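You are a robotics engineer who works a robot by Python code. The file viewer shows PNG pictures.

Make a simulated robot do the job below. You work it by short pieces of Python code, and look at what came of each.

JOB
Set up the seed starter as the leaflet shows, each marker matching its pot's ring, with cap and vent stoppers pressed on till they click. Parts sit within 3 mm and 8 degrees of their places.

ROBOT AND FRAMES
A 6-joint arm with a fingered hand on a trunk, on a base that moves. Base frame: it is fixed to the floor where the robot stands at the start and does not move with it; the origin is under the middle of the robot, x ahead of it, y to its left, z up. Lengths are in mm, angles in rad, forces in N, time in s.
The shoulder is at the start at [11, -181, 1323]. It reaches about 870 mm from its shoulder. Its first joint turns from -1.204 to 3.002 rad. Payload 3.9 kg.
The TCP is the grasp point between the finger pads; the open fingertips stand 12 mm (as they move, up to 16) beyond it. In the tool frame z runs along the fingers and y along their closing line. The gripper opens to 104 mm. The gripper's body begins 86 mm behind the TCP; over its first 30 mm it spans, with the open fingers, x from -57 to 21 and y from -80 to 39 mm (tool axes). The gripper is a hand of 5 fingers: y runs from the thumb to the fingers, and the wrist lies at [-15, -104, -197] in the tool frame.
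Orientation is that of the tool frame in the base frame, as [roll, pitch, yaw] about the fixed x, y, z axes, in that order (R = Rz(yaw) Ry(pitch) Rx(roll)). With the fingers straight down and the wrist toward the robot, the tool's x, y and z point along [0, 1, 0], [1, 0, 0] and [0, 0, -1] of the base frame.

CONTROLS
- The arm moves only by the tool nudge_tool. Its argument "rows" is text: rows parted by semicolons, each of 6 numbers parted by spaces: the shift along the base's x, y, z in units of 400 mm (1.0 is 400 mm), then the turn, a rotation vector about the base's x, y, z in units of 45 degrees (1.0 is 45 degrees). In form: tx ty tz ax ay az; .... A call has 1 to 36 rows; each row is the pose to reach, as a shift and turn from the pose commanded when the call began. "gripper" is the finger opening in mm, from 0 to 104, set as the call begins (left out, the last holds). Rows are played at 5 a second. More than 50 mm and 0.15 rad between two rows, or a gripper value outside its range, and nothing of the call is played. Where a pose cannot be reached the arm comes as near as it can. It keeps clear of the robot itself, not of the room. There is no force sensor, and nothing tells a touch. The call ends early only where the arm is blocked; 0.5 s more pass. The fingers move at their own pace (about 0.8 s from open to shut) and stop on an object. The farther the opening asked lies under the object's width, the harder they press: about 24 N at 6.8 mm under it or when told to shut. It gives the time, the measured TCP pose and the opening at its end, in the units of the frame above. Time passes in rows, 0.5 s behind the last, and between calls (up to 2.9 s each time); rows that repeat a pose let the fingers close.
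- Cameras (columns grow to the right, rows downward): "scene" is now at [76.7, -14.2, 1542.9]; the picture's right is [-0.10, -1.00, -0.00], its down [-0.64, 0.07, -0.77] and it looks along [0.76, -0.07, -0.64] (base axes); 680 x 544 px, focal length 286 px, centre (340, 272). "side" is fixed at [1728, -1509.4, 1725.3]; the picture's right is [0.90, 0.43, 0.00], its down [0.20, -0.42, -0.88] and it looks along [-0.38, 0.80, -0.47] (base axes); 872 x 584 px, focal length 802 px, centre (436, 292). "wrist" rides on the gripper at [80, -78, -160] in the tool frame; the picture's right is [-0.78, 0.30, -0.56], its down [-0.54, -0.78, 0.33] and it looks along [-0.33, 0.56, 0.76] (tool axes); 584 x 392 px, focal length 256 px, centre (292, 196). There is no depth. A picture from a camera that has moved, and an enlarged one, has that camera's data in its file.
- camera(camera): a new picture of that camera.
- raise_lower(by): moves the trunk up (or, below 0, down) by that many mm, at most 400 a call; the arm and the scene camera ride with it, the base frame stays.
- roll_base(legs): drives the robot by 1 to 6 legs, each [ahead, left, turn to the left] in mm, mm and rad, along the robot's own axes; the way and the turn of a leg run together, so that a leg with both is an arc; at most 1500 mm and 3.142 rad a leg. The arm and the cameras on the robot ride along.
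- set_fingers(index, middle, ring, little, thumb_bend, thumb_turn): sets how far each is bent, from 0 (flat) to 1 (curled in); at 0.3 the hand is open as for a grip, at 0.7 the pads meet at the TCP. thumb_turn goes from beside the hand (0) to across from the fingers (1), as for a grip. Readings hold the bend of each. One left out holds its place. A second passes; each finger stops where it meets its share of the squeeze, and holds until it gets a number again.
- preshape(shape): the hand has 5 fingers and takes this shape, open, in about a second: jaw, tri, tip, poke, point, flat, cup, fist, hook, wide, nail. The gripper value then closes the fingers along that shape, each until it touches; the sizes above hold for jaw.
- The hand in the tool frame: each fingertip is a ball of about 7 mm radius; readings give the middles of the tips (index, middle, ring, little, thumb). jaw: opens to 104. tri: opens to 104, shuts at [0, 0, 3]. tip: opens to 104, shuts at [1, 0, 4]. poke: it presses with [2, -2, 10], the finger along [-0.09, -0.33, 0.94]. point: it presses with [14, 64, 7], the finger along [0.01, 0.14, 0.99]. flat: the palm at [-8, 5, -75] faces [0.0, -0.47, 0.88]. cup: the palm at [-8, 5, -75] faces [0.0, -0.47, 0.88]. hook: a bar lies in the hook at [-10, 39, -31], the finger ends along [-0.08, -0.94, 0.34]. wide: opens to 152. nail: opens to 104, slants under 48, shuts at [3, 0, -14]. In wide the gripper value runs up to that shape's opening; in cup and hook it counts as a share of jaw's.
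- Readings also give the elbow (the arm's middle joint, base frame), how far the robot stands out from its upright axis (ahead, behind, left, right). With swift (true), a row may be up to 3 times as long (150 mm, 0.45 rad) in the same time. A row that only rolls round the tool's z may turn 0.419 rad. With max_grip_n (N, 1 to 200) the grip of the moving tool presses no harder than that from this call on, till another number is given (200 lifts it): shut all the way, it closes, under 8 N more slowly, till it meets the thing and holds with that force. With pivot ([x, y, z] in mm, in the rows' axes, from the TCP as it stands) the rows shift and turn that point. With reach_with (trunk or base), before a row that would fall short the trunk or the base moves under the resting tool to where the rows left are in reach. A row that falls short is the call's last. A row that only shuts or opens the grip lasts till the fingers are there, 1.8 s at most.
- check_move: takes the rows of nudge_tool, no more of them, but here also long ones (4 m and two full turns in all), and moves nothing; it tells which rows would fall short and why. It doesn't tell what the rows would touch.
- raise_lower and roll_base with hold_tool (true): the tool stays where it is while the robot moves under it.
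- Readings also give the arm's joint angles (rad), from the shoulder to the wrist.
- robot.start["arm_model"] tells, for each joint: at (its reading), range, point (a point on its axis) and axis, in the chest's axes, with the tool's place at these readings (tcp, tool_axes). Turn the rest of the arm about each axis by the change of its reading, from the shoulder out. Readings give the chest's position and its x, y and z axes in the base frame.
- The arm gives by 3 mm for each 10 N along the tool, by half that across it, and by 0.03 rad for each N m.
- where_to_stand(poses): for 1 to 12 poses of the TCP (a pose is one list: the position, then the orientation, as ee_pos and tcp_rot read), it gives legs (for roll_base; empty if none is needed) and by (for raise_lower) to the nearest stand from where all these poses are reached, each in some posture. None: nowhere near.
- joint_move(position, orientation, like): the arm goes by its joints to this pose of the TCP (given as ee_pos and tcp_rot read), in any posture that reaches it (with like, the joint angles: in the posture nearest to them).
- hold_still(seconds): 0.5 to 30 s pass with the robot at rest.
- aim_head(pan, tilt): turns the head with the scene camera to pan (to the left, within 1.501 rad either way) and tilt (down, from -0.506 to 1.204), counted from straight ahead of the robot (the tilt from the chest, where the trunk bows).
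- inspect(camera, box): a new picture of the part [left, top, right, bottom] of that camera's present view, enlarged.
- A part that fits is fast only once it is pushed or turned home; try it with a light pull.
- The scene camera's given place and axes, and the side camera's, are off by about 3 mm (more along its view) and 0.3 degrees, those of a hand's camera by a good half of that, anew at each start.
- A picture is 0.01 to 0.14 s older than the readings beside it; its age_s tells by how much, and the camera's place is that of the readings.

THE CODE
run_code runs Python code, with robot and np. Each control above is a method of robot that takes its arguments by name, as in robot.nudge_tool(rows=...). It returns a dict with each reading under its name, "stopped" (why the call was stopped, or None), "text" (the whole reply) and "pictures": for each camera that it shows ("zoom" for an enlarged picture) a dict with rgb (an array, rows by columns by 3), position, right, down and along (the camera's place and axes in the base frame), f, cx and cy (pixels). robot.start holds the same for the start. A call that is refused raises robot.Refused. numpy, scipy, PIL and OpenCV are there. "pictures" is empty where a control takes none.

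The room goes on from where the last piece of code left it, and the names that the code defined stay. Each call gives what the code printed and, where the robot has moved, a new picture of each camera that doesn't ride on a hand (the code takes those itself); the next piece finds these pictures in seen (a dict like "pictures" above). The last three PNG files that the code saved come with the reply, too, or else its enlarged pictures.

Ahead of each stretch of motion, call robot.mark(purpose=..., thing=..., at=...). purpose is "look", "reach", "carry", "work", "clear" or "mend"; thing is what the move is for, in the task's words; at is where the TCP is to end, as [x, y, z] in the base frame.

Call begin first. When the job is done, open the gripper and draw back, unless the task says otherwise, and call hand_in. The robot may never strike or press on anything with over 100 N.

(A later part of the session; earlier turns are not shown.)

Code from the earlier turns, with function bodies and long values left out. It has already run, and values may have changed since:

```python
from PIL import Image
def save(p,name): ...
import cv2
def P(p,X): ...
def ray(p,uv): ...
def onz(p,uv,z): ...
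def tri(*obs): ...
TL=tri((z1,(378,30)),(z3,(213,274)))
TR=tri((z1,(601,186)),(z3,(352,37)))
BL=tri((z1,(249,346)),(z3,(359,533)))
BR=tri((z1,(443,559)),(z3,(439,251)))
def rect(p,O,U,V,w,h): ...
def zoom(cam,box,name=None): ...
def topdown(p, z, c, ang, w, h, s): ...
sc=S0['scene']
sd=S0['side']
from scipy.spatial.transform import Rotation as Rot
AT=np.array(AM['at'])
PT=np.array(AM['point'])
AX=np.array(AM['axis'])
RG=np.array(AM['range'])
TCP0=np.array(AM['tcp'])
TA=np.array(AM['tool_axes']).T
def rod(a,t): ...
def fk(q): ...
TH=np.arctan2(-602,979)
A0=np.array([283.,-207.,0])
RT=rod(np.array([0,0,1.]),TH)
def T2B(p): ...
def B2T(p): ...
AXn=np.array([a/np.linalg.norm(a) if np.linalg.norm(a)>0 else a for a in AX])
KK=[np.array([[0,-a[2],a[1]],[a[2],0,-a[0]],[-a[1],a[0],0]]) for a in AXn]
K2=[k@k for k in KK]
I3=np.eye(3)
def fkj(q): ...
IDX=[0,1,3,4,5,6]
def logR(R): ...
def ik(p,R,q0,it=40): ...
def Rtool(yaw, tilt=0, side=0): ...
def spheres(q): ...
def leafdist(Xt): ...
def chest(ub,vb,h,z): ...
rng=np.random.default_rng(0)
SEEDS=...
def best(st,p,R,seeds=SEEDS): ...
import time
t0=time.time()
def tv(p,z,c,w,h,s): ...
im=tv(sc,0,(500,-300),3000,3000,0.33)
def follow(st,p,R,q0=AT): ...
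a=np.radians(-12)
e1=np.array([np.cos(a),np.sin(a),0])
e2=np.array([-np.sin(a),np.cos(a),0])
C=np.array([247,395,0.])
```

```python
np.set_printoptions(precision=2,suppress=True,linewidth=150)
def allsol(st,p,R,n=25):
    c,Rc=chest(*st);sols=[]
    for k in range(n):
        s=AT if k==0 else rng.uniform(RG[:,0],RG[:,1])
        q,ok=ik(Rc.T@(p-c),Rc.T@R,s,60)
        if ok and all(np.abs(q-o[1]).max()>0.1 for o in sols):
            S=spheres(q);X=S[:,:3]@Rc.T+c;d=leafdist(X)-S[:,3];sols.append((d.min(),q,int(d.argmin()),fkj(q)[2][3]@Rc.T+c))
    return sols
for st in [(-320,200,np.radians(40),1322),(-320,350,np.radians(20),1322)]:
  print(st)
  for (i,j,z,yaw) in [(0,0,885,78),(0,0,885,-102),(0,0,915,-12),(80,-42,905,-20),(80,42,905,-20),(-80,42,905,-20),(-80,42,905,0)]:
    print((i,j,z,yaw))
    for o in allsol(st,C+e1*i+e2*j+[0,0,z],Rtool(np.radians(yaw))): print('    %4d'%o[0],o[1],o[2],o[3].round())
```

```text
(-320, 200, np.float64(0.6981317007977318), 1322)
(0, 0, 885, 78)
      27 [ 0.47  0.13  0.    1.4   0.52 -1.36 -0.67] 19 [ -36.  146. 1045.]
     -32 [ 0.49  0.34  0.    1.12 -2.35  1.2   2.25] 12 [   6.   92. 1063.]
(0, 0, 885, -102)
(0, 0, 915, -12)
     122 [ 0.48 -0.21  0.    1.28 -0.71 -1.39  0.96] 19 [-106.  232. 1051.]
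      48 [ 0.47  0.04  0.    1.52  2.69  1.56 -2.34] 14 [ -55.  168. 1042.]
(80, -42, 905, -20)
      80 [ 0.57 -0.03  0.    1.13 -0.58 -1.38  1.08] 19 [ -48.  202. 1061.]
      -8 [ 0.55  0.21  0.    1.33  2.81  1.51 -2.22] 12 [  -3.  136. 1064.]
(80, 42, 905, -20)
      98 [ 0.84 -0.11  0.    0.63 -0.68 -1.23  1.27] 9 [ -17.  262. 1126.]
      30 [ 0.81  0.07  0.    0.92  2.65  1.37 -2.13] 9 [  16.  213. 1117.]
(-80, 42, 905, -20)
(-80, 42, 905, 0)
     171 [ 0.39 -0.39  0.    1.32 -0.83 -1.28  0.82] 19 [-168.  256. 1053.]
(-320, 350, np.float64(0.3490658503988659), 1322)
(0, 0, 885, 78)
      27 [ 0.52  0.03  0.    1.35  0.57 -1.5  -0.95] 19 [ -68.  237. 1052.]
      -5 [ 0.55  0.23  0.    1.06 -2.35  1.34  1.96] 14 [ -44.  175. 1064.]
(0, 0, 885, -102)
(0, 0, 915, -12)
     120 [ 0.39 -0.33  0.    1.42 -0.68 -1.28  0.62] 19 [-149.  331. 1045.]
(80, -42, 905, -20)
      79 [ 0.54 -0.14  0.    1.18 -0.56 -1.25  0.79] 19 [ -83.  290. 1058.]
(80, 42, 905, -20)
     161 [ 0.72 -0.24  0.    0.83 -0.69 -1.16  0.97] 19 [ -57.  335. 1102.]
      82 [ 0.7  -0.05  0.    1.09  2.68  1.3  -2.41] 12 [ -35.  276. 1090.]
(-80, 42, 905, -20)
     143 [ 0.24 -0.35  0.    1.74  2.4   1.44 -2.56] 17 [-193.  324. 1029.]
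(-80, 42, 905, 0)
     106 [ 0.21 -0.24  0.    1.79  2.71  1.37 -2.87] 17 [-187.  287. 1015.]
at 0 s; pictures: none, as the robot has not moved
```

```python
np.set_printoptions(precision=1,suppress=True,linewidth=150)
for uv in [(232,543),(262,530),(395,515),(425,520),(455,543)]:
    print(uv,[onz(sc,uv,z) for z in (1050,1100,1150)])
im=np.array(sd['rgb']).copy()
for z in (1100,1150,1050):
  for r,c in ((200,(255,0,0)),(284,(0,255,0))):
    pts=P(sd,np.array([[r*np.cos(t),r*np.sin(t),z] for t in np.linspace(0,6.29,60)]))
    if z==1100: cv2.polylines(im,[pts.astype(np.int32)],True,c,1)
Image.fromarray(im[:300,:300]).resize((900,900)).save('a.png')
def Rr(rpy): return Rot.from_euler('xyz',rpy).as_matrix()
cur=robot.start
def rowsto(cur,poses):
    p0=np.array(cur['ee_pos']);R0=Rr(cur['tcp_rot'])
    return '; '.join(' '.join('%.5f'%x for x in np.r_[(np.array(p)-p0)/400,Rot.from_matrix(R@R0.T).as_rotvec()/(np.pi/4)]) for p,R in poses)
def relpose(st,p,R):
    # table-frame pose as seen from stand st -> the same pose relative to the robot as it stands now
    Rc=rod(np.array([0,0,1.]),st[2]);return Rc.T@(p-np.array([st[0],st[1],0]))+[3,0,1322-st[3]],Rc.T@R
for st in [(-320,200,np.radians(40),1322),(-320,250,np.radians(60),1322)]:
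  for (i,j,z,yaw) in [(0,0,885,78),(0,0,915,-12),(-80,42,905,0)]:
    pr=relpose(st,C+e1*i+e2*j+[0,0,z],Rtool(np.radians(yaw)))
    r=robot.check_move(rows=rowsto(cur,[pr]));print(pr[0],r['text'])
```

```text
(232, 543) [array([ 146.5,  117.4, 1050. ]), array([ 139.4,  104. , 1100. ]), array([ 132.3,   90.7, 1150. ])]
(262, 530) [array([ 155.3,   81.1, 1050. ]), array([ 147.3,   71.4, 1100. ]), array([ 139.3,   61.8, 1150. ])]
(395, 515) [array([ 153.2,  -93.5, 1050. ]), array([ 145.4,  -85.4, 1100. ]), array([ 137.7,  -77.4, 1150. ])]
(425, 520) [array([ 144.4, -131.5, 1050. ]), array([ 137.5, -119.6, 1100. ]), array([ 130.6, -107.7, 1150. ])]
(455, 543) [array([ 119.1, -161.8, 1050. ]), array([ 114.8, -146.9, 1100. ]), array([ 110.5, -131.9, 1150. ])]
[ 562.7 -215.1  885. ] every row is in reach
fingertips at the last pose, as now bent (base frame): [[604.0, -174.0, 883.0], [616.0, -186.0, 882.0], [626.0, -200.0, 886.0], [634.0, -213.0, 905.0], [516.0, -250.0, 884.0]]
[ 562.7 -215.1  915. ] every row is in reach
fingertips at the last pose, as now bent (base frame): [[603.0, -256.0, 913.0], [590.0, -267.0, 912.0], [577.0, -278.0, 916.0], [564.0, -285.0, 935.0], [526.0, -168.0, 914.0]]
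[ 546.5 -126.2  905. ] would fall short: row 1 (row 1: the arm would meet the robot's body; short by 124.0 mm and 0.244 rad; another posture of the arm reaches the last pose; with reach_with the robot looks for a place from which the rows are in reach)
fingertips at the last pose, as now bent (base frame): [[595.0, -158.0, 903.0], [584.0, -172.0, 902.0], [573.0, -185.0, 906.0], [562.0, -195.0, 925.0], [501.0, -87.0, 904.0]]
[ 412.1 -418.5  885. ] every row is in reach
fingertips at the last pose, as now bent (base frame): [[465.0, -394.0, 883.0], [471.0, -410.0, 882.0], [477.0, -426.0, 886.0], [479.0, -441.0, 905.0], [356.0, -436.0, 884.0]]
[ 412.1 -418.5  915. ] every row is in reach
fingertips at the last pose, as now bent (base frame): [[435.0, -471.0, 913.0], [420.0, -477.0, 912.0], [403.0, -482.0, 916.0], [389.0, -485.0, 935.0], [394.0, -361.0, 914.0]]
[ 427.3 -329.5  905. ] every row is in reach
fingertips at the last pose, as now bent (base frame): [[461.0, -376.0, 903.0], [447.0, -385.0, 902.0], [432.0, -394.0, 906.0], [418.0, -399.0, 925.0], [398.0, -277.0, 904.0]]
at 0 s; pictures: scene, side, a.png
```

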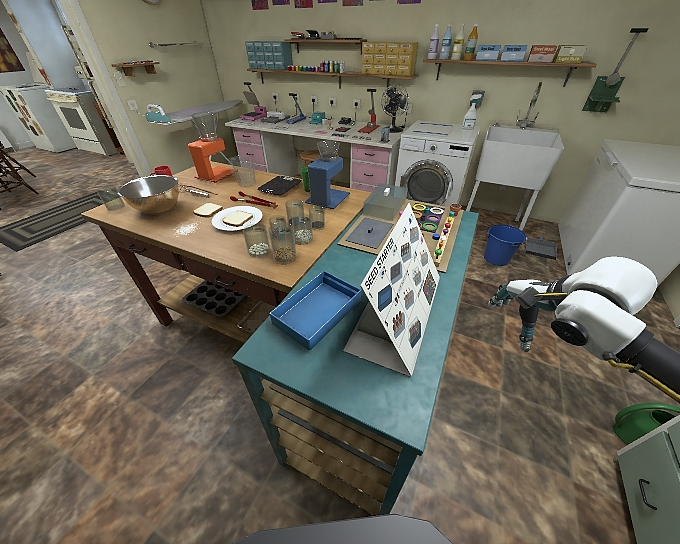

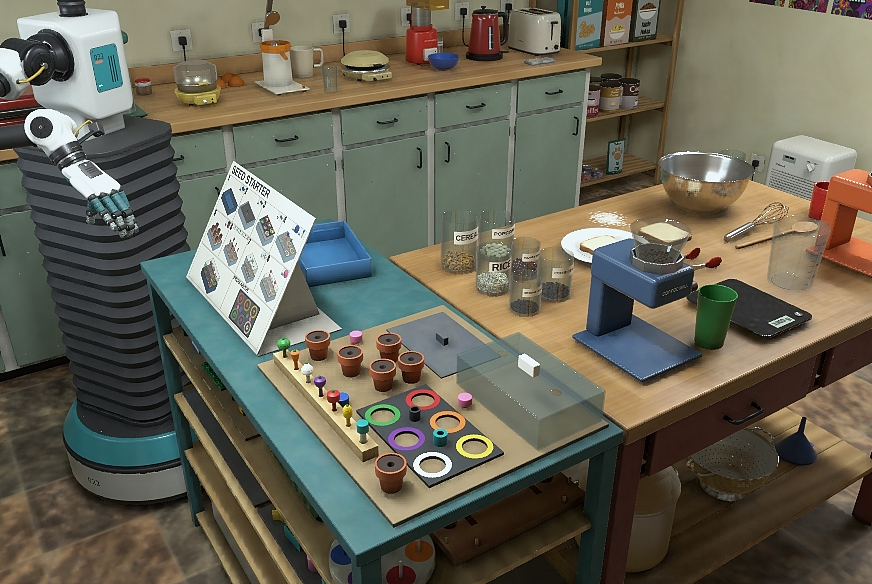

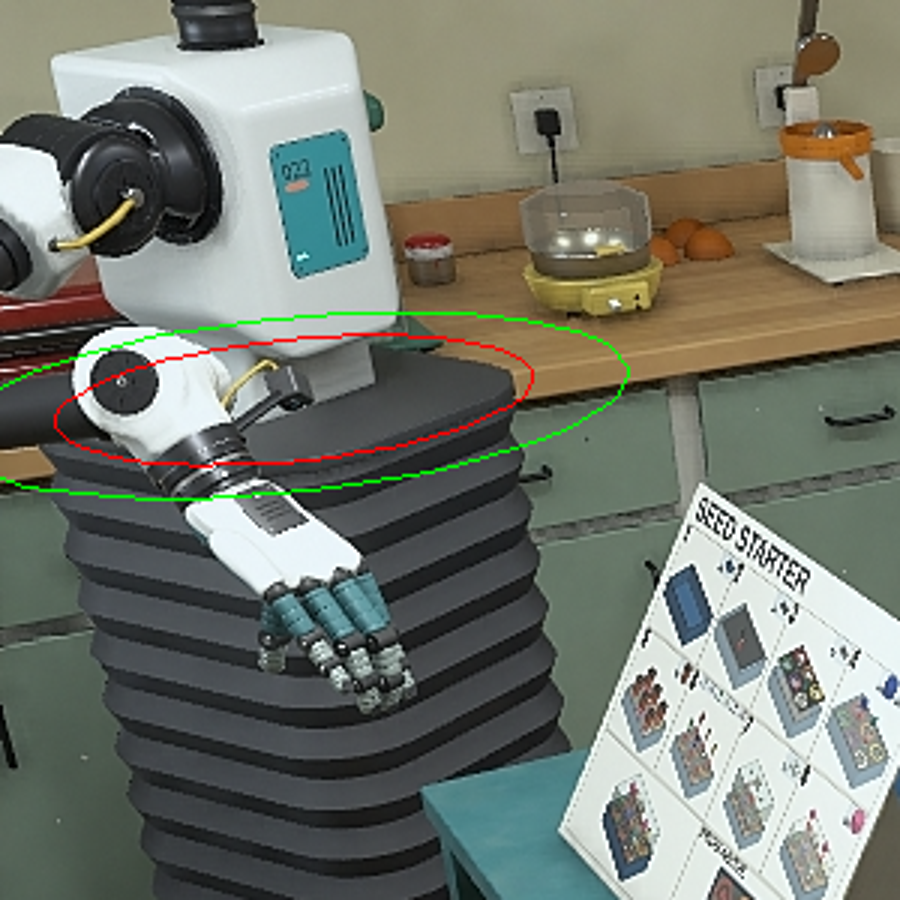

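```python
np.set_printoptions(precision=2,suppress=True,linewidth=170)
def bodydist(S):
    X=S[2:,:3]+[-32.7,-5,0]
    d=np.stack([np.maximum(0,np.abs(X[:,0]+10)-130),np.maximum(0,np.abs(X[:,1])-130),np.maximum(0,X[:,2]+250)],1)
    return (np.linalg.norm(d,axis=1)-35-S[2:,3]).min()
Q1=np.array([0.4,0.5,0,1.3,0,-1.3,0.3])
def ev(st,p,R,q0=Q1):
    c,Rc=chest(*st)
    q,ok=ik(Rc.T@(p-c),Rc.T@R,q0,50)
    if not ok or q[5]>0: return None
    S=spheres(q);X=S[:,:3]@Rc.T+c;d=leafdist(X)-S[:,3]
    return d.min(),bodydist(S),q
def score(st,p,yaw,ups=(0,60,130,200,290)):
    q=Q1;m=1e9
    for dz in ups:
        o=ev(st,p+[0,0,dz],Rtool(np.radians(yaw)),q)
        if o is None: return -99
        q=o[2];m=min(m,o[0],o[1]+30,(q[3]-0.45)*200,(q-RG[:,0])[IDX].min()*300,(RG[:,1]-q)[IDX].min()*300,(abs(q[5])-0.25)*300)
    return m
t0=time.time()
for ub,vb in [(-330,150),(-330,250),(-330,350),(-330,450),(-400,350)]:
  for h in (40,55,70,90):
    st=(ub,vb,np.radians(h),1322)
    row=[score(st,C+[0,0,885],78,(0,50)),score(st,C+[0,0,885],-102,(0,50)),score(st,C+[0,0,915],-12)]
    for i,j in [(80,-42),(80,42),(0,-42),(-80,-42),(-80,42)]:
        row.append([int(score(st,C+e1*i+e2*j+[0,0,905],y)) for y in (-42,-12,18)])
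    print(ub,vb,h,np.array(row[:3]).round(),row[3:])
print(time.time()-t0)
```

```text
-330 150 40 [ 11. -99.  17.] [[14, 35, 14], [-99, -99, 44], [-99, -16, -36], [-99, -99, -99], [-99, -99, -99]]
-330 150 55 [ -9. -99. -99.] [[-99, -99, -3], [-99, 49, 26], [-99, -99, -99], [-99, -99, -99], [-99, -99, -42]]
-330 150 70 [-38. -99. -99.] [[-99, -99, -99], [-99, -99, -29], [-99, -99, -99], [-99, -99, -99], [-99, -99, -99]]
-330 150 90 [-99 -99 -99] [[-99, -99, -99], [-99, -99, -99], [-99, -99, -99], [-99, -99, -99], [-99, -99, -99]]
-330 250 40 [ 11. -99. -99.] [[-99, 8, 13], [9, 43, 36], [-99, -99, -99], [-99, -99, -99], [-99, -99, -59]]
-330 250 55 [-30. -99. -99.] [[-99, -99, -17], [-99, -99, -3], [-99, -99, -99], [-99, -99, -99], [-99, -99, -99]]
-330 250 70 [-99 -99 -99] [[-99, -99, -99], [-99, -99, -99], [-99, -99, -99], [-99, -99, -99], [-99, -99, -99]]
-330 250 90 [-99 -99 -99] [[-99, -99, -99], [-99, -99, -99], [-99, -99, -99], [-99, -99, -99], [-99, -99, -99]]
-330 350 40 [  2. -99. -99.] [[-99, -99, 8], [-99, 13, 22], [-99, -99, -99], [-99, -99, -99], [-99, -99, -99]]
-330 350 55 [-99 -99 -99] [[-99, -99, -99], [-99, -99, 3], [-99, -99, -99], [-99, -99, -99], [-99, -99, -99]]
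-330 350 70 [-99 -99 -99] [[-99, -99, -99], [-99, -99, -99], [-99, -99, -99], [-99, -99, -99], [-99, -99, -99]]
-330 350 90 [-99 -99 -99] [[-99, -99, -99], [-99, -99, -99], [-99, -99, -99], [-99, -99, -99], [-99, -99, -99]]
-330 450 40 [ -1. -99. -99.] [[-99, 4, -99], [-99, -99, 5], [-99, -99, -99], [-99, -99, -99], [-99, -99, -99]]
-330 450 55 [-99 -99 -99] [[-99, -99, -99], [-99, -99, -99], [-99, -99, -99], [-99, -99, -99], [-99, -99, -99]]
-330 450 70 [-99 -99 -99] [[-99, -99, -99], [-99, -99, -99], [-99, -99, -99], [-99, -99, -99], [-99, -99, -99]]
-330 450 90 [-99 -99 -99] [[-99, -99, -99], [-99, -99, -99], [-99, -99, -99], [-99, -99, -99], [-99, -99, -99]]
-400 350 40 [ 11. -99. -99.] [[12, 33, 13], [0, 73, 81], [-99, -99, 2], [-99, -99, -99], [-99, -99, -99]]
-400 350 55 [ -8. -99. -99.] [[-99, -99, -99], [-99, 20, 23], [-99, -99, -99], [-99, -99, -99], [-99, -99, -99]]
-400 350 70 [-99 -99 -99] [[-99, -99, -99], [-99, -99, -99], [-99, -99, -99], [-99, -99, -99], [-99, -99, -99]]
-400 350 90 [-99 -99 -99] [[-99, -99, -99], [-99, -99, -99], [-99, -99, -99], [-99, -99, -99], [-99, -99, -99]]
4.823869943618774
at 0 s; pictures: none, as the robot has not moved
```

```python
def marg(q): return min((q-RG[:,0])[IDX].min(),(RG[:,1]-q)[IDX].min())
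def relik(p,yaw,zc=1322,q0=None,tilt=0):
    st=(0,0,0,zc);c,Rc=chest(*st);R=Rtool(np.radians(yaw),tilt)
    for s in ([q0] if q0 is not None else [Q1,AT,np.array([0.8,1.2,0,1.3,1.2,-1.0,0])]):
        q,ok=ik(np.array(p,float)-c,R,s,60)
        if ok and q[5]<0: return q
    return None
for z in (905,1200):
  for yaw in (-60,-20,20):
    print('z',z,'yaw',yaw)
    for y in (-100,-200,-300,-400,-500,-600,-700,-800):
        row=[]
        for x in (100,200,300,400,500,600,700):
            q=relik((x,y,z),yaw,1354)
            row.append('     --      ' if q is None else '%.1f/%.1f/%3d '%(marg(q),q[1],min(99,bodydist(spheres(q))))+' ')
        print('  %5d '%y,''.join(row))
```

```text
z 905 yaw -60
   -100       --           --           --           --           --      0.0/-0.4/ 15       --      
   -200       --           --           --      0.0/-0.4/-93  0.1/-0.3/-86  0.2/-0.2/ -3       --      
   -300  0.1/-0.1/-56  0.2/-0.1/-76  0.3/-0.1/-69  0.3/-0.1/-60  0.4/-0.0/-52  0.4/-0.0/  4       --      
   -400       --      0.2/0.6/ 54  0.4/0.4/ 58  0.5/0.3/ 27  0.6/0.2/ 13  0.5/0.1/ 42       --      
   -500       --           --      0.6/0.9/ 99  0.7/0.6/ 89  0.8/0.4/ 62  0.4/0.3/ 93       --      
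   -600       --           --      0.5/1.2/ 99  0.9/0.8/ 99  0.9/0.5/ 99       --           --      
   -700       --           --      0.7/1.2/ 99  0.9/0.8/ 99       --           --           --      
   -800       --      0.5/1.3/ 99  0.6/1.0/ 99       --           --           --           --      
z 905 yaw -20
   -100       --           --           --           --           --      0.1/-0.3/-38       --      
   -200       --           --      0.0/-0.4/-93  0.1/-0.3/-93  0.2/-0.2/-93  0.3/-0.1/-43       --      
   -300       --      0.1/0.3/  0  0.3/0.2/ 19  0.5/0.2/  0  0.5/0.1/-11  0.5/0.1/ -4       --      
   -400       --           --      0.4/0.9/ 99  0.6/0.6/ 86  0.8/0.4/ 51  0.7/0.3/ 47       --      
   -500       --           --           --      0.8/0.9/ 99  1.0/0.6/ 95  0.7/0.4/ 95       --      
   -600       --           --           --      1.0/1.0/ 99  0.9/0.7/ 99       --           --      
   -700       --           --      0.7/1.3/ 99  0.8/0.9/ 99       --           --           --      
   -800       --           --           --           --           --           --           --      
z 905 yaw 20
   -100       --           --           --      0.0/-0.4/-93  0.1/-0.3/-93  0.2/-0.2/-37       --      
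   -200       --      0.0/0.1/-41  0.2/0.0/-27  0.4/0.0/-31  0.4/0.0/-34  0.4/0.0/-13       --      
   -300       --           --      0.3/0.7/ 79  0.5/0.5/ 71  0.7/0.3/ 39  0.6/0.2/ 39       --      
   -400       --           --           --      0.7/0.8/ 99  0.9/0.6/ 91  0.8/0.4/ 86       --      
   -500       --           --           --      1.0/1.0/ 99  0.9/0.7/ 99       --           --      
   -600       --           --      0.5/1.4/ 99  1.0/1.0/ 99       --           --           --      
   -700       --      0.5/1.3/ 99       --           --           --           --           --      
   -800       --           --           --           --           --           --           --      
z 1200 yaw -60
   -100       --           --           --           --           --           --           --      
   -200       --           --           --           --      0.0/-0.4/ 32  0.1/-0.3/ 79  0.2/-0.2/ 99  
   -300       --           --           --           --           --      0.2/-0.0/ 83  0.4/-0.0/ 99  
   -400       --           --           --      0.2/2.2/ 99       --      0.2/0.2/ 99       --      
   -500       --           --           --      0.1/1.1/ 99  0.1/0.5/ 99  0.4/0.4/ 99       --      
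   -600       --           --           --           --      0.3/0.7/ 99  0.5/0.5/ 99       --      
   -700       --           --           --      0.5/1.3/ 99  0.6/0.8/ 99       --           --      
   -800       --           --           --      0.6/1.0/ 99       --           --           --      
z 1200 yaw -20
   -100       --           --           --           --           --           --      0.1/-0.3/ 99  
   -200       --           --           --           --           --      0.2/-0.2/ 60  0.3/-0.1/ 99  
   -300       --           --           --      0.0/2.1/ 99       --      0.2/0.1/ 76  0.5/0.1/ 99  
   -400       --           --           --           --      0.1/0.6/ 99  0.3/0.3/ 99  0.6/0.2/ 99  
   -500       --           --           --           --      0.3/0.9/ 99  0.4/0.5/ 99       --      
   -600       --           --           --           --      0.5/0.9/ 99  0.6/0.6/ 99       --      
   -700       --           --           --           --      0.6/0.9/ 99       --           --      
   -800       --           --           --           --           --           --           --      
z 1200 yaw 20
   -100       --           --           --           --           --      0.2/-0.2/ 63  0.2/-0.2/ 99  
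   -200       --           --           --           --           --      0.1/0.0/ 72  0.4/0.0/ 99  
   -300       --           --           --      0.1/1.3/ 99  0.1/0.5/ 99  0.2/0.3/ 99  0.5/0.2/ 99  
   -400       --           --           --           --      0.3/0.8/ 99  0.3/0.5/ 99       --      
   -500       --           --           --           --      0.4/0.9/ 99  0.4/0.6/ 99       --      
   -600       --           --           --           --      0.3/0.9/ 99       --           --      
   -700       --           --           --      0.3/1.0/ 99       --           --           --      
   -800       --           --           --           --           --           --           --
at 0 s; pictures: none, as the robot has not moved
```

```python
robot.mark(purpose='look',thing='aisle and parts',at=[441,-405,1066])
cur=robot.aim_head(pan=-0.62,tilt=0.85)
print(cur['text'])
s1=cur['pictures']['scene']
im=np.hstack([tv(s1,0,(0,-300),2400,2400,0.3),tv(sd,0,(0,-300),2400,2400,0.3)]);Image.fromarray(im).save('a.png')
```

```text
t: 1.4
ee_pos: [441.2, -405.4, 1066.3]
tcp_rot: [-3.141, -0.001, 1.571]
grip_width: 103.7
shape: jaw
bend: [0.3, 0.3, 0.3, 0.3, 0.3, 0.97]
fingertips: [[6.5, 58.6, 2.5], [-10.6, 58.8, 3.9], [-27.7, 59.1, 0.1], [-43.1, 57.4, -19.4], [-0.1, -59.4, 1.7]]
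joint angles: [-0.065, 1.267, 0.0, 2.138, 0.923, -1.126, 0.604]
elbow: [34.5, -496.1, 1223.0]
trunk travel left (down, up): [-425.0, 32.0]
robot x, y, heading: [3.1, 0.5, 0.002]
stands out: [516.0, 284.0, 284.0, 578.0]
chest position: [-29.6, -4.9, 1322.1]
chest axes: [[1.0, 0.0, -0.0036], [0.0, 1.0, 0.0039], [0.0036, -0.0039, 1.0]]
head pan, tilt: [-0.62, 0.85]
Traceback (most recent call last):
  File "code13", line 5, in <module>
    s1=cur['pictures']['scene']
       ~~~~~~~~~~~~~~~^^^^^^^^^
KeyError: 'scene'
at 1 s; pictures: scene, side
```

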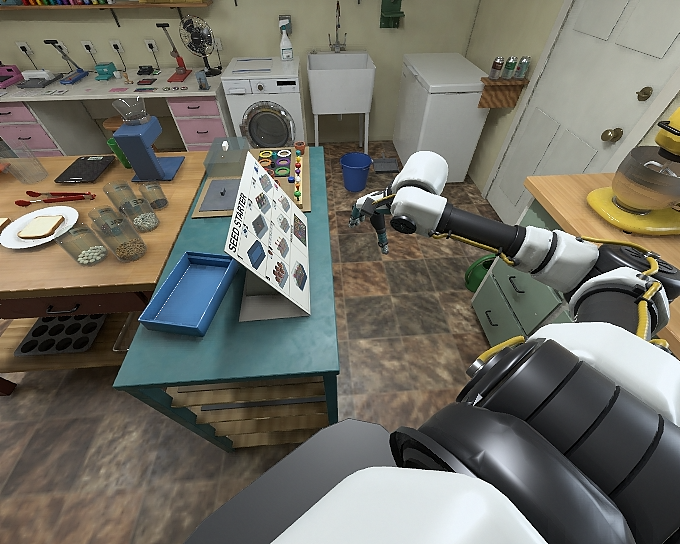

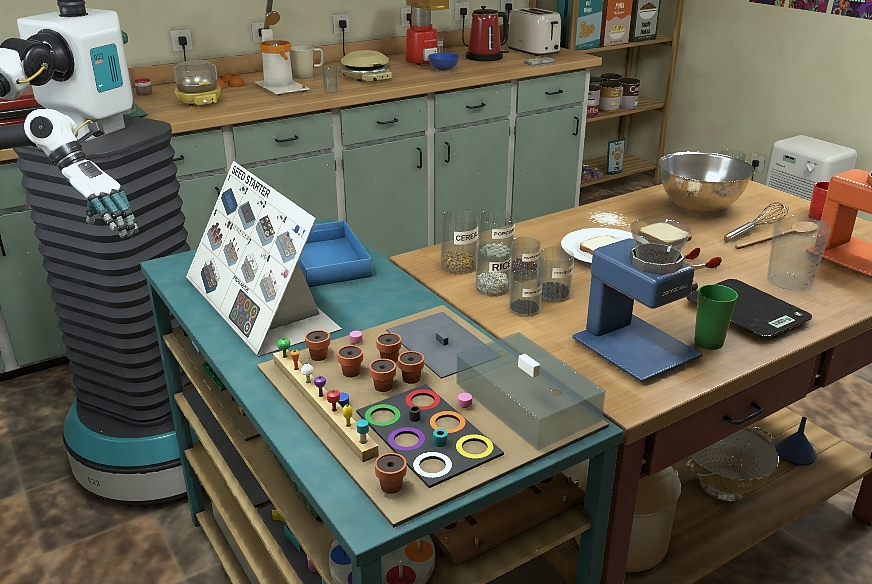

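```python
s1=seen['scene']
for uv in [(526,177),(560,215),(590,243)]: print(B2T(onz(s1,uv,900)))
print(B2T(onz(s1,(650,200),1000)))
from scipy.spatial.transform import Slerp
from scipy.interpolate import CubicSpline
LOG=[]
def upd(r):
    global cur
    cur=r;LOG.append({k:v for k,v in r.items() if k not in('pictures','text')})
    if r.get('stopped'): print('STOPPED:',r['stopped'])
    return r
def tcp(r=None):
    r=r or cur;return B2T(r['ee_pos']),RT.T@Rr(r['tcp_rot'])
def stand(r=None):
    r=r or cur;x,y,h=r['robot x, y, heading'];p=B2T([x,y,0]);return (p[0],p[1],h-TH,r['chest position'][2])
def yawof(R): return np.degrees(np.arctan2(R[1,1],R[0,1]))
def show(r=None):
    r=r or cur;p,R=tcp(r);s=stand(r)
    print('t %.1f tcp %s yaw %.2f zaxis %s grip %.1f stand (%.1f %.1f %.2f %.0f) q %s'%(r['t'],p.round(1),yawof(R),R[:,2].round(4).tolist(),r['grip_width'],s[0],s[1],np.degrees(s[2]),s[3],r['joint angles']))
def Ry(yaw): return Rtool(np.radians(yaw))
def plan(wps,step=40,rstep=0.12,blend=40,slow_end=None,p0R0=None):
    # wps: list of (p,R) in table frame; corners are rounded; eased start and end
    p0,R0=p0R0 or tcp();ps=[p0]+[np.array(w[0],float) for w in wps];Rs=[R0]+[w[1] for w in wps]
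    L=[max(np.linalg.norm(ps[i+1]-ps[i]),Rot.from_matrix(Rs[i+1]@Rs[i].T).magnitude()*step/rstep,1e-3) for i in range(len(wps))]
    s=np.r_[0,np.cumsum(L)];ps=np.array(ps);sl=Slerp(s,Rot.from_matrix(np.array(Rs)))
    def pos(x):
        w=min(blend,x,s[-1]-x);xs=np.linspace(x-w,x+w,15)
        return np.array([np.interp(xs,s,ps[:,k]).mean() for k in range(3)])
    xs=[];x=0;v=0;end=slow_end or step*0.35
    while x<s[-1]-1e-6:
        rem=s[-1]-x;v=min(step,v+step*0.4,max(end,0.5*rem));x=min(s[-1],x+v)
        if s[-1]-x<0.25*end:x=s[-1]
        xs.append(x)
    return [(pos(x),sl(min(x,s[-1])).as_matrix()) for x in xs]
def simarm(poses,st=None,q=None,verbose=False):
    st=st or stand();q=np.array(cur['joint angles']) if q is None else q;c,Rc=chest(*st);m=[1e9]*3
    for p,R in poses:
        q,ok=ik(Rc.T@(p-c),Rc.T@R,q,60)
        if not ok: print('  unreachable',p.round(),q);return None
        S=spheres(q);X=S[:,:3]@Rc.T+c;d=(leafdist(X)-S[:,3]).min()
        m=[min(m[0],d),min(m[1],bodydist(S)),min(m[2],marg(q))]
        if verbose:print(p.round(),q,round(d))
    return np.array(m),q
def rows(poses): return rowsto(cur,[(T2B(p),RT@R) for p,R in poses])
def go(wps,gripper=None,check=True,minclear=12,**kw):
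    pk={k:kw.pop(k) for k in ('step','rstep','blend','slow_end') if k in kw}
    poses=plan(wps,**pk)
    if check:
        o=simarm(poses)
        assert o is not None and o[0][0]>minclear,('clearance',o)
    assert len(poses)<=36,len(poses)
    a=dict(rows=rows(poses),**kw)
    if gripper is not None:a['gripper']=gripper
    r=upd(robot.nudge_tool(**a));show();return r
def mark(purpose,thing,p): robot.mark(purpose=purpose,thing=thing,at=[float(x) for x in T2B(p).round()])
def rz(a): return rod(np.array([0,0,1.]),a)
def leg(a,b):
    d=rz(-a[2])[:2,:2]@(np.array(b[:2])-np.array(a[:2]));t=b[2]-a[2]
    if abs(t)>1e-6: d=rz(-t/2)[:2,:2]@d*(t/2)/np.sin(t/2)
    return [float(d[0]),float(d[1]),float(t)]
def legpath(a,l,n=20):
    out=[]
    for s in np.linspace(0,1,n+1)[1:]:
        t=l[2]*s;d=np.array(l[:2])*s
        if abs(t)>1e-6:d=rz(t/2)[:2,:2]@d*np.sin(t/2)/(t/2)
        p=np.array(a[:2])+rz(a[2])[:2,:2]@d;out.append((p[0],p[1],a[2]+t))
    return out
def tabledist(p): return np.hypot(max(0,-p[0],p[0]-1149),max(0,-p[1],p[1]-545))
def simdrive(sts,q=None,a=None,hang=15,rad=20):
    a=a or stand();zc=a[3];q=np.array(cur['joint angles']) if q is None else q;S=spheres(q);t=fkj(q)[0]
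    S=np.vstack([S,[*(t-[0,0,hang-rad]),rad]]);legs=[];m=[1e9,1e9,1e9,1e9]
    for b in sts:
        l=leg(a,b);legs.append(l)
        for s in legpath(a,l):
            c,Rc=chest(*s,zc);X=S[:,:3]@Rc.T+c
            m=[min(m[0],tabledist(s)-284),min(m[1],(leafdist(X)-S[:,3]).min()),min(m[2],s[1]-284+820),min(m[3],s[0]-284+950)]
        a=b
    return legs,np.array(m).round()
def rel2T(st,p): return rz(st[2])@np.array([p[0],p[1],0])+[st[0],st[1],p[2]]
def T2rel(st,p): return rz(-st[2])@(np.array(p,float)-[st[0],st[1],0])
rad=np.radians
upd(cur);show()
stM=(594,-340,rad(120))
print(T2rel(stM,(746,411,880)))
st=stand();pc=rel2T(st,(560,-490,1200));Rc_=Ry(np.degrees(st[2])-30)
poses=plan([(pc,Rc_)]);o=simarm(poses);print(len(poses),o)
print(simdrive([(0,-345,rad(120)),stM],o[1]))
print(simarm(plan([(np.array([746,411,880.]),Ry(90))],p0R0=(rel2T(stM,(560,-490,1200)),Ry(90))),stM+(1322,),o[1]))
```

```text
[ 731.08 -817.06  900.  ]
[ 481.96 -813.63  900.  ]
[ 337.59 -827.38  900.  ]
[  414.41 -1005.84  1000.  ]
t 1.4 tcp [ 238.7  -86.1 1066.3] yaw 31.60 zaxis [-0.001, 0.0005, -1.0] grip 103.7 stand (-347.1 30.1 31.70 1322) q [-0.065, 1.267, 0.0, 2.138, 0.923, -1.126, 0.604]
[ 574.39 -507.14  880.  ]
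8 (array([235.88, 130.63,   0.22]), array([ 0.95,  0.54,  0.  ,  1.41,  0.21, -1.77,  0.28]))
([[-308.55216238252575, -473.80202192400054, 1.5410821366101337], [-292.6698729810777, -516.9190898479566, 0.0]], array([ 54.,  59., 191., 319.]))
(array([77.36, 82.99,  0.26]), array([ 0.6 ,  0.44,  0.  ,  0.92,  0.16, -0.95,  0.33]))
at 1 s; pictures: none, as the robot has not moved
```

```python
mark('reach','mat',(746,411,880))
upd(robot.preshape(shape='tri'));print(cur['bend'],cur['fingertips'])
go([(pc,Rc_)],gripper=36);print(cur['bend'],cur['fingertips'])
legs,m=simdrive([(0,-345,rad(120))]);print(legs,m)
upd(robot.roll_base(legs=legs));show();print(cur['text'])
```

```text
[0.31, 0.3, 0.93, 0.92, 0.3, 0.97] [[8.2, 58.5, 2.9], [-9.0, 59.4, 4.2], [-24.4, -7.5, -53.0], [-35.5, -9.3, -54.8], [-0.1, -59.4, 1.7]]
t 5.2 tcp [ 386.8  -92.2 1201.2] yaw 1.75 zaxis [0.0004, 0.005, -1.0] grip 37.0 stand (-347.1 30.1 31.70 1321) q [0.962, 0.534, 0.0, 1.433, 0.201, -1.794, 0.281]
[0.56, 0.57, 0.95, 0.96, 0.55, 1.0] [[8.8, 25.3, 4.9], [-9.4, 24.8, 3.1], [-24.6, -7.0, -54.3], [-37.2, -7.5, -60.7], [0.4, -25.1, 3.6]]
[[-308.55216238252575, -473.80202192400054, 1.5410821366101337]] [ 54.  66. 191. 319.]
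t 9.7 tcp [ 143.9  385.6 1201. ] yaw 89.75 zaxis [-0.002, 0.0016, -1.0] grip 37.0 stand (-1.2 -347.3 119.59 1322) q [0.963, 0.531, 0.0, 1.433, 0.195, -1.796, 0.279]
t: 9.7
ee_pos: [607.6, 46.1, 1201.0]
tcp_rot: [3.14, -0.002, 2.586]
grip_width: 37.0
shape: tri
bend: [0.56, 0.57, 0.95, 0.96, 0.55, 1.0]
fingertips: [[8.8, 25.3, 4.9], [-9.4, 24.8, 3.1], [-24.6, -7.0, -54.3], [-37.2, -7.5, -60.7], [0.4, -25.1, 3.6]]
joint angles: [0.963, 0.531, 0.0, 1.433, 0.195, -1.796, 0.279]
elbow: [459.4, -249.7, 1183.6]
trunk travel left (down, up): [-425.0, 32.0]
robot x, y, heading: [100.1, -502.2, 1.536]
stands out: [617.0, 307.0, 294.0, 554.0]
chest position: [103.8, -528.8, 1322.0]
chest axes: [[0.0366, 0.9993, -0.0042], [-0.9993, 0.0366, 0.0048], [0.005, 0.0041, 1.0]]
head pan, tilt: [-0.62, 0.85]
cut short: leg 1
at 10 s; pictures: scene, side
```

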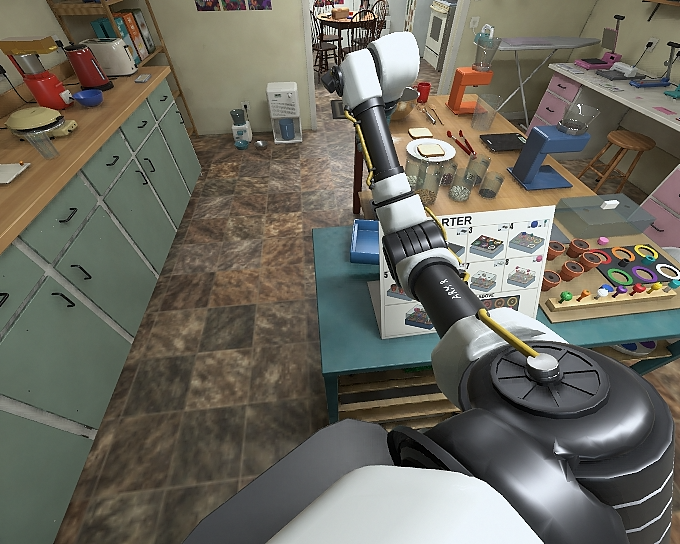

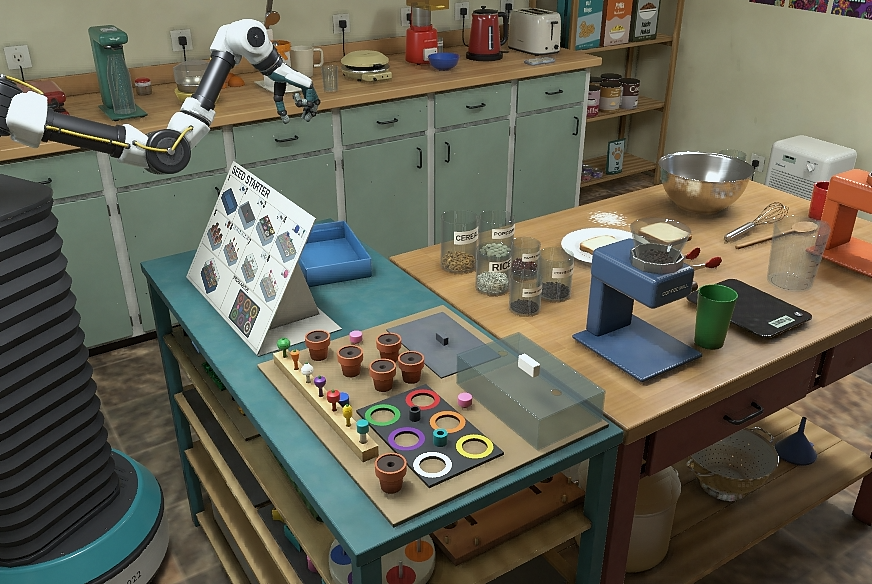

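```python
print({k:v for k,v in cur.items() if k not in ('text','pictures')})
def cam(c,name=None):
    r=robot.camera(camera=c);p=r['pictures'][c];p['cam']=c
    if name: save(p,name)
    return p
def zoom(c,box,name=None):
    z=robot.inspect(camera=c,box=[int(round(b)) for b in box])['pictures']['zoom'];z['cam']=c
    if name: save(z,name)
    return z
w1=cam('wrist','a.png')
print(P(w1,T2B([247,395,890])))
zoom('scene',[440,215,550,320],'b.png')
zoom('side',[200,10,350,130],'c.png')
```

```text
{'stopped': None, 't': 9.7, 'ee_pos': [607.6, 46.1, 1201.0], 'tcp_rot': [3.14, -0.002, 2.586], 'grip_width': 37.0, 'shape': 'tri', 'bend': [0.56, 0.57, 0.95, 0.96, 0.55, 1.0], 'fingertips': [[8.8, 25.3, 4.9], [-9.4, 24.8, 3.1], [-24.6, -7.0, -54.3], [-37.2, -7.5, -60.7], [0.4, -25.1, 3.6]], 'joint angles': [0.963, 0.531, 0.0, 1.433, 0.195, -1.796, 0.279], 'elbow': [459.4, -249.7, 1183.6], 'trunk travel left (down, up)': [-425.0, 32.0], 'robot x, y, heading': [100.1, -502.2, 1.536], 'stands out': [617.0, 307.0, 294.0, 554.0], 'chest position': [103.8, -528.8, 1322.0], 'chest axes': [[0.0366, 0.9993, -0.0042], [-0.9993, 0.0366, 0.0048], [0.005, 0.0041, 1.0]], 'head pan, tilt': [-0.62, 0.85], 'cut short': 'leg 1'}
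[240.49 298.45]
at 10 s; pictures: a.png, b.png, c.png
```

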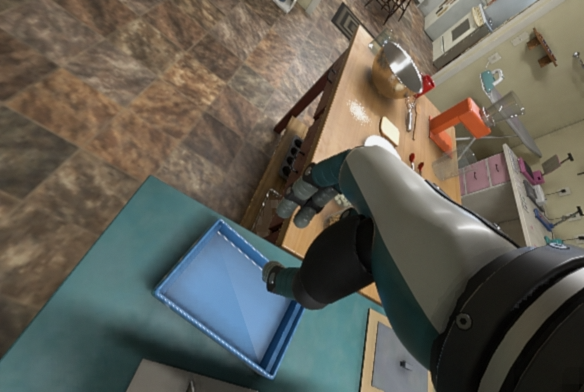

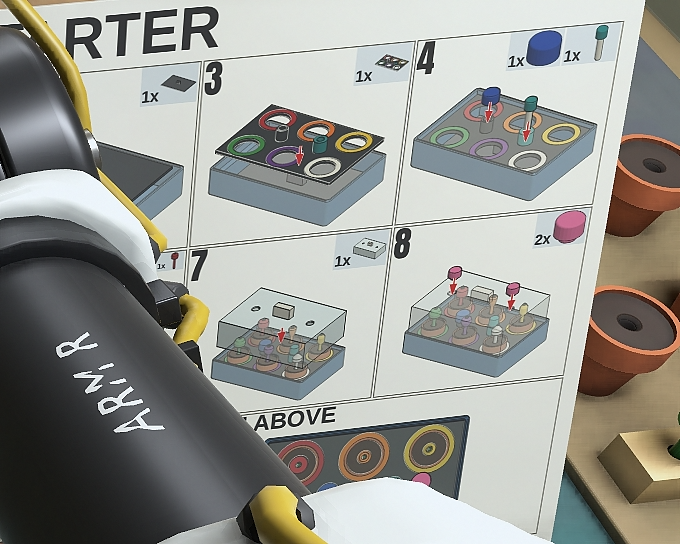

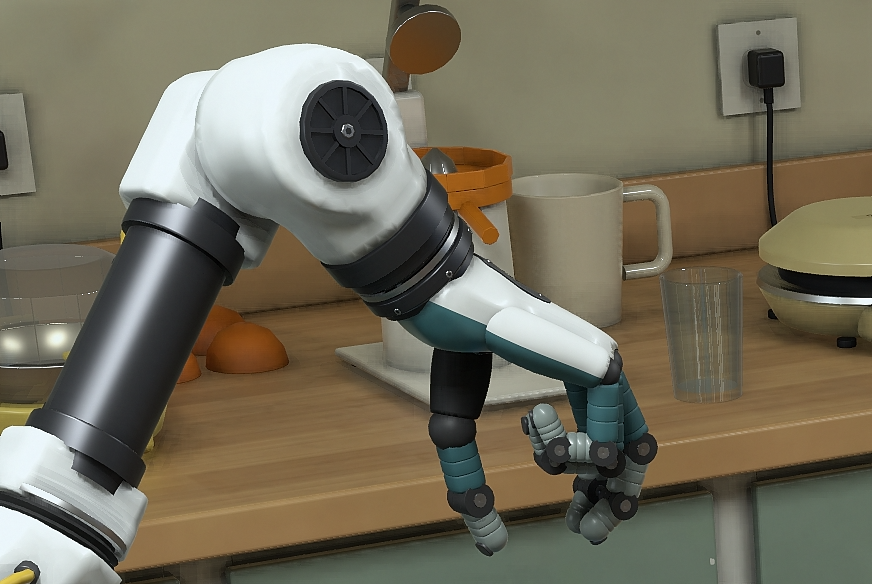

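```python
w1z=zoom('wrist',[110,205,380,386],'a.png');st_w1=dict(cur)
w1s=zoom('side',[270,205,400,292])
legs,m=simdrive([(594,-345,rad(120))]);print(legs,m)
upd(robot.roll_base(legs=legs));show();print(cur['text'])
w2=cam('wrist','b.png')
```

```text
[[-293.79340801568736, -517.613337206692, 0.0070821366101339045]] [ 61.  88. 189. 695.]
t 15.1 tcp [ 727.8  388.9 1202.5] yaw 90.16 zaxis [-0.003, 0.0006, -1.0] grip 37.0 stand (590.4 -342.4 119.77 1322) q [0.962, 0.536, 0.0, 1.435, 0.202, -1.796, 0.281]
t: 15.1
ee_pos: [1106.7, -257.0, 1202.5]
tcp_rot: [3.141, -0.003, 2.593]
grip_width: 37.0
shape: tri
bend: [0.56, 0.57, 0.95, 0.96, 0.55, 1.0]
fingertips: [[8.8, 25.3, 4.9], [-9.4, 24.8, 3.1], [-24.6, -7.0, -54.3], [-37.2, -7.5, -60.7], [0.4, -25.1, 3.6]]
joint angles: [0.962, 0.536, 0.0, 1.435, 0.202, -1.796, 0.281]
elbow: [960.0, -557.0, 1182.8]
trunk travel left (down, up): [-425.0, 32.0]
robot x, y, heading: [606.6, -807.9, 1.539]
stands out: [617.0, 324.0, 284.0, 554.0]
chest position: [606.8, -832.9, 1321.5]
chest axes: [[0.0292, 0.9996, -0.0048], [-0.9996, 0.0292, 0.0038], [0.0039, 0.0047, 1.0]]
head pan, tilt: [-0.62, 0.85]
at 15 s; pictures: scene, side, a.png, b.png
```

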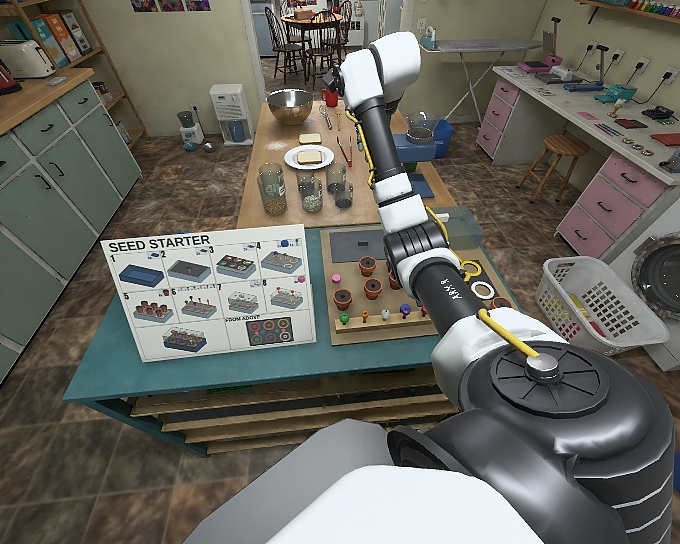

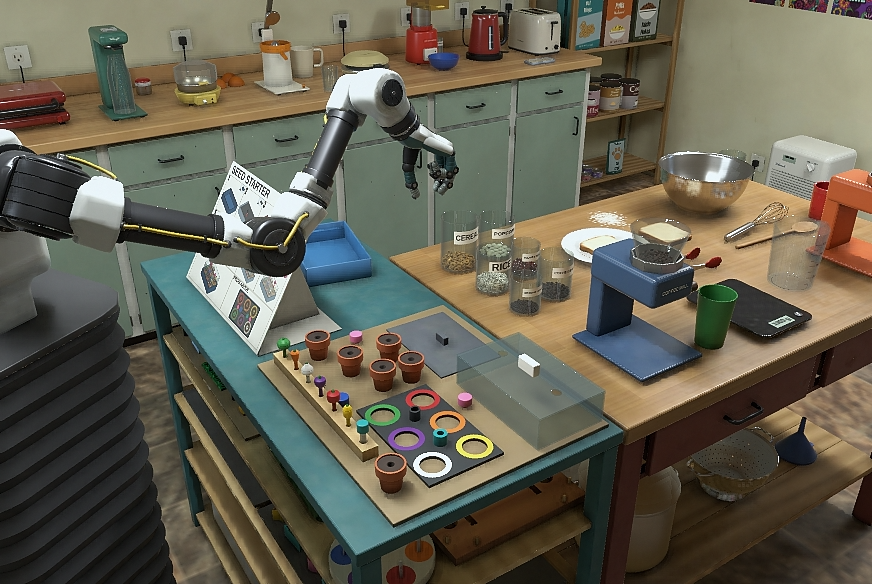

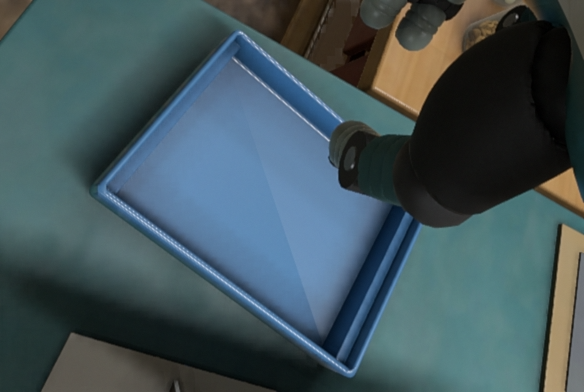

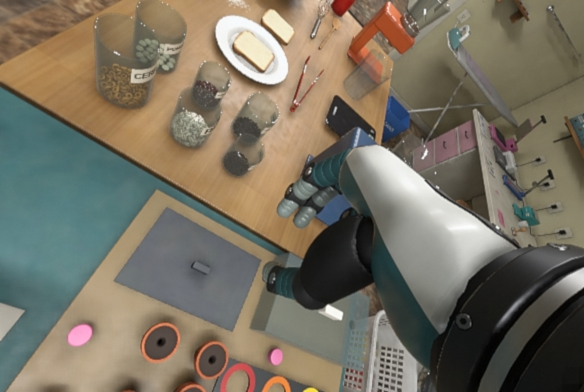

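```python
s2=cam('scene');st_w2=dict(cur)
s2a=zoom('scene',[315,218,428,308],'a.png')
s2b=zoom('scene',[322,265,435,355],'b.png')
w2z=zoom('wrist',[50,195,345,392],'c.png')
s2l=zoom('scene',[205,270,318,360]);s2l2=zoom('scene',[205,225,318,315]);s2l3=zoom('scene',[100,230,213,320]);s2l4=zoom('scene',[115,280,228,370])
```

```text
at 15 s; pictures: a.png, b.png, c.png
```

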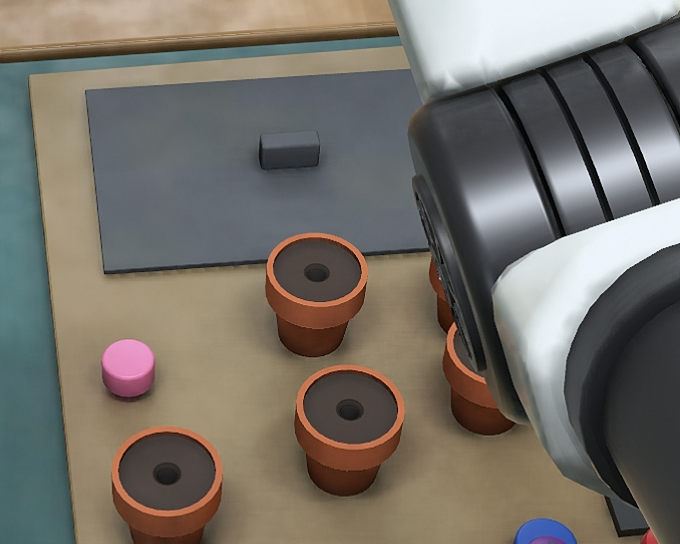

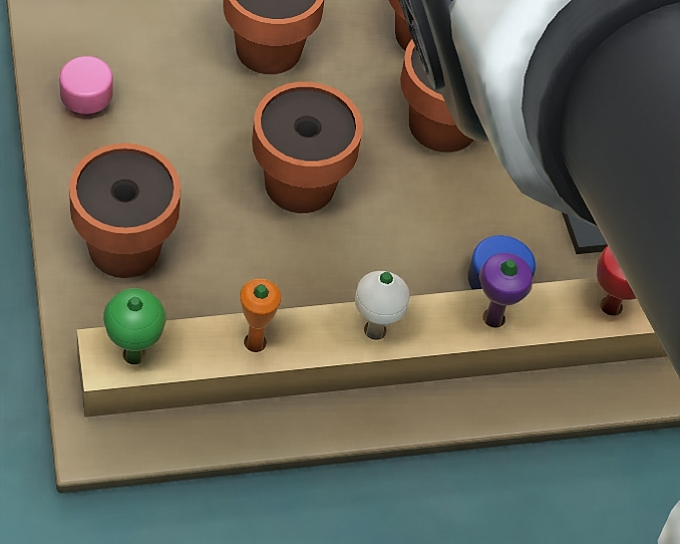

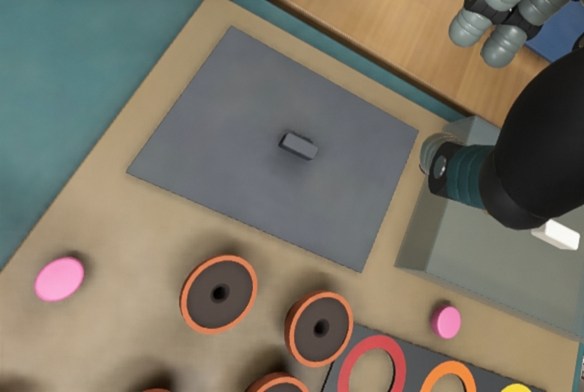

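```python
Image.fromarray(np.vstack([np.hstack([s2l3['rgb'],s2l2['rgb']]),np.hstack([s2l4['rgb'],s2l['rgb']])])).save('a.png')
d2a=zoom('side',[375,300,520,397],'b.png');d2b=zoom('side',[268,322,413,419],'c.png')
d2c=zoom('side',[355,380,510,490]);d2d=zoom('side',[310,385,455,495]);d2e=zoom('side',[450,330,615,455])
```

```text
at 15 s; pictures: a.png, b.png, c.png
```

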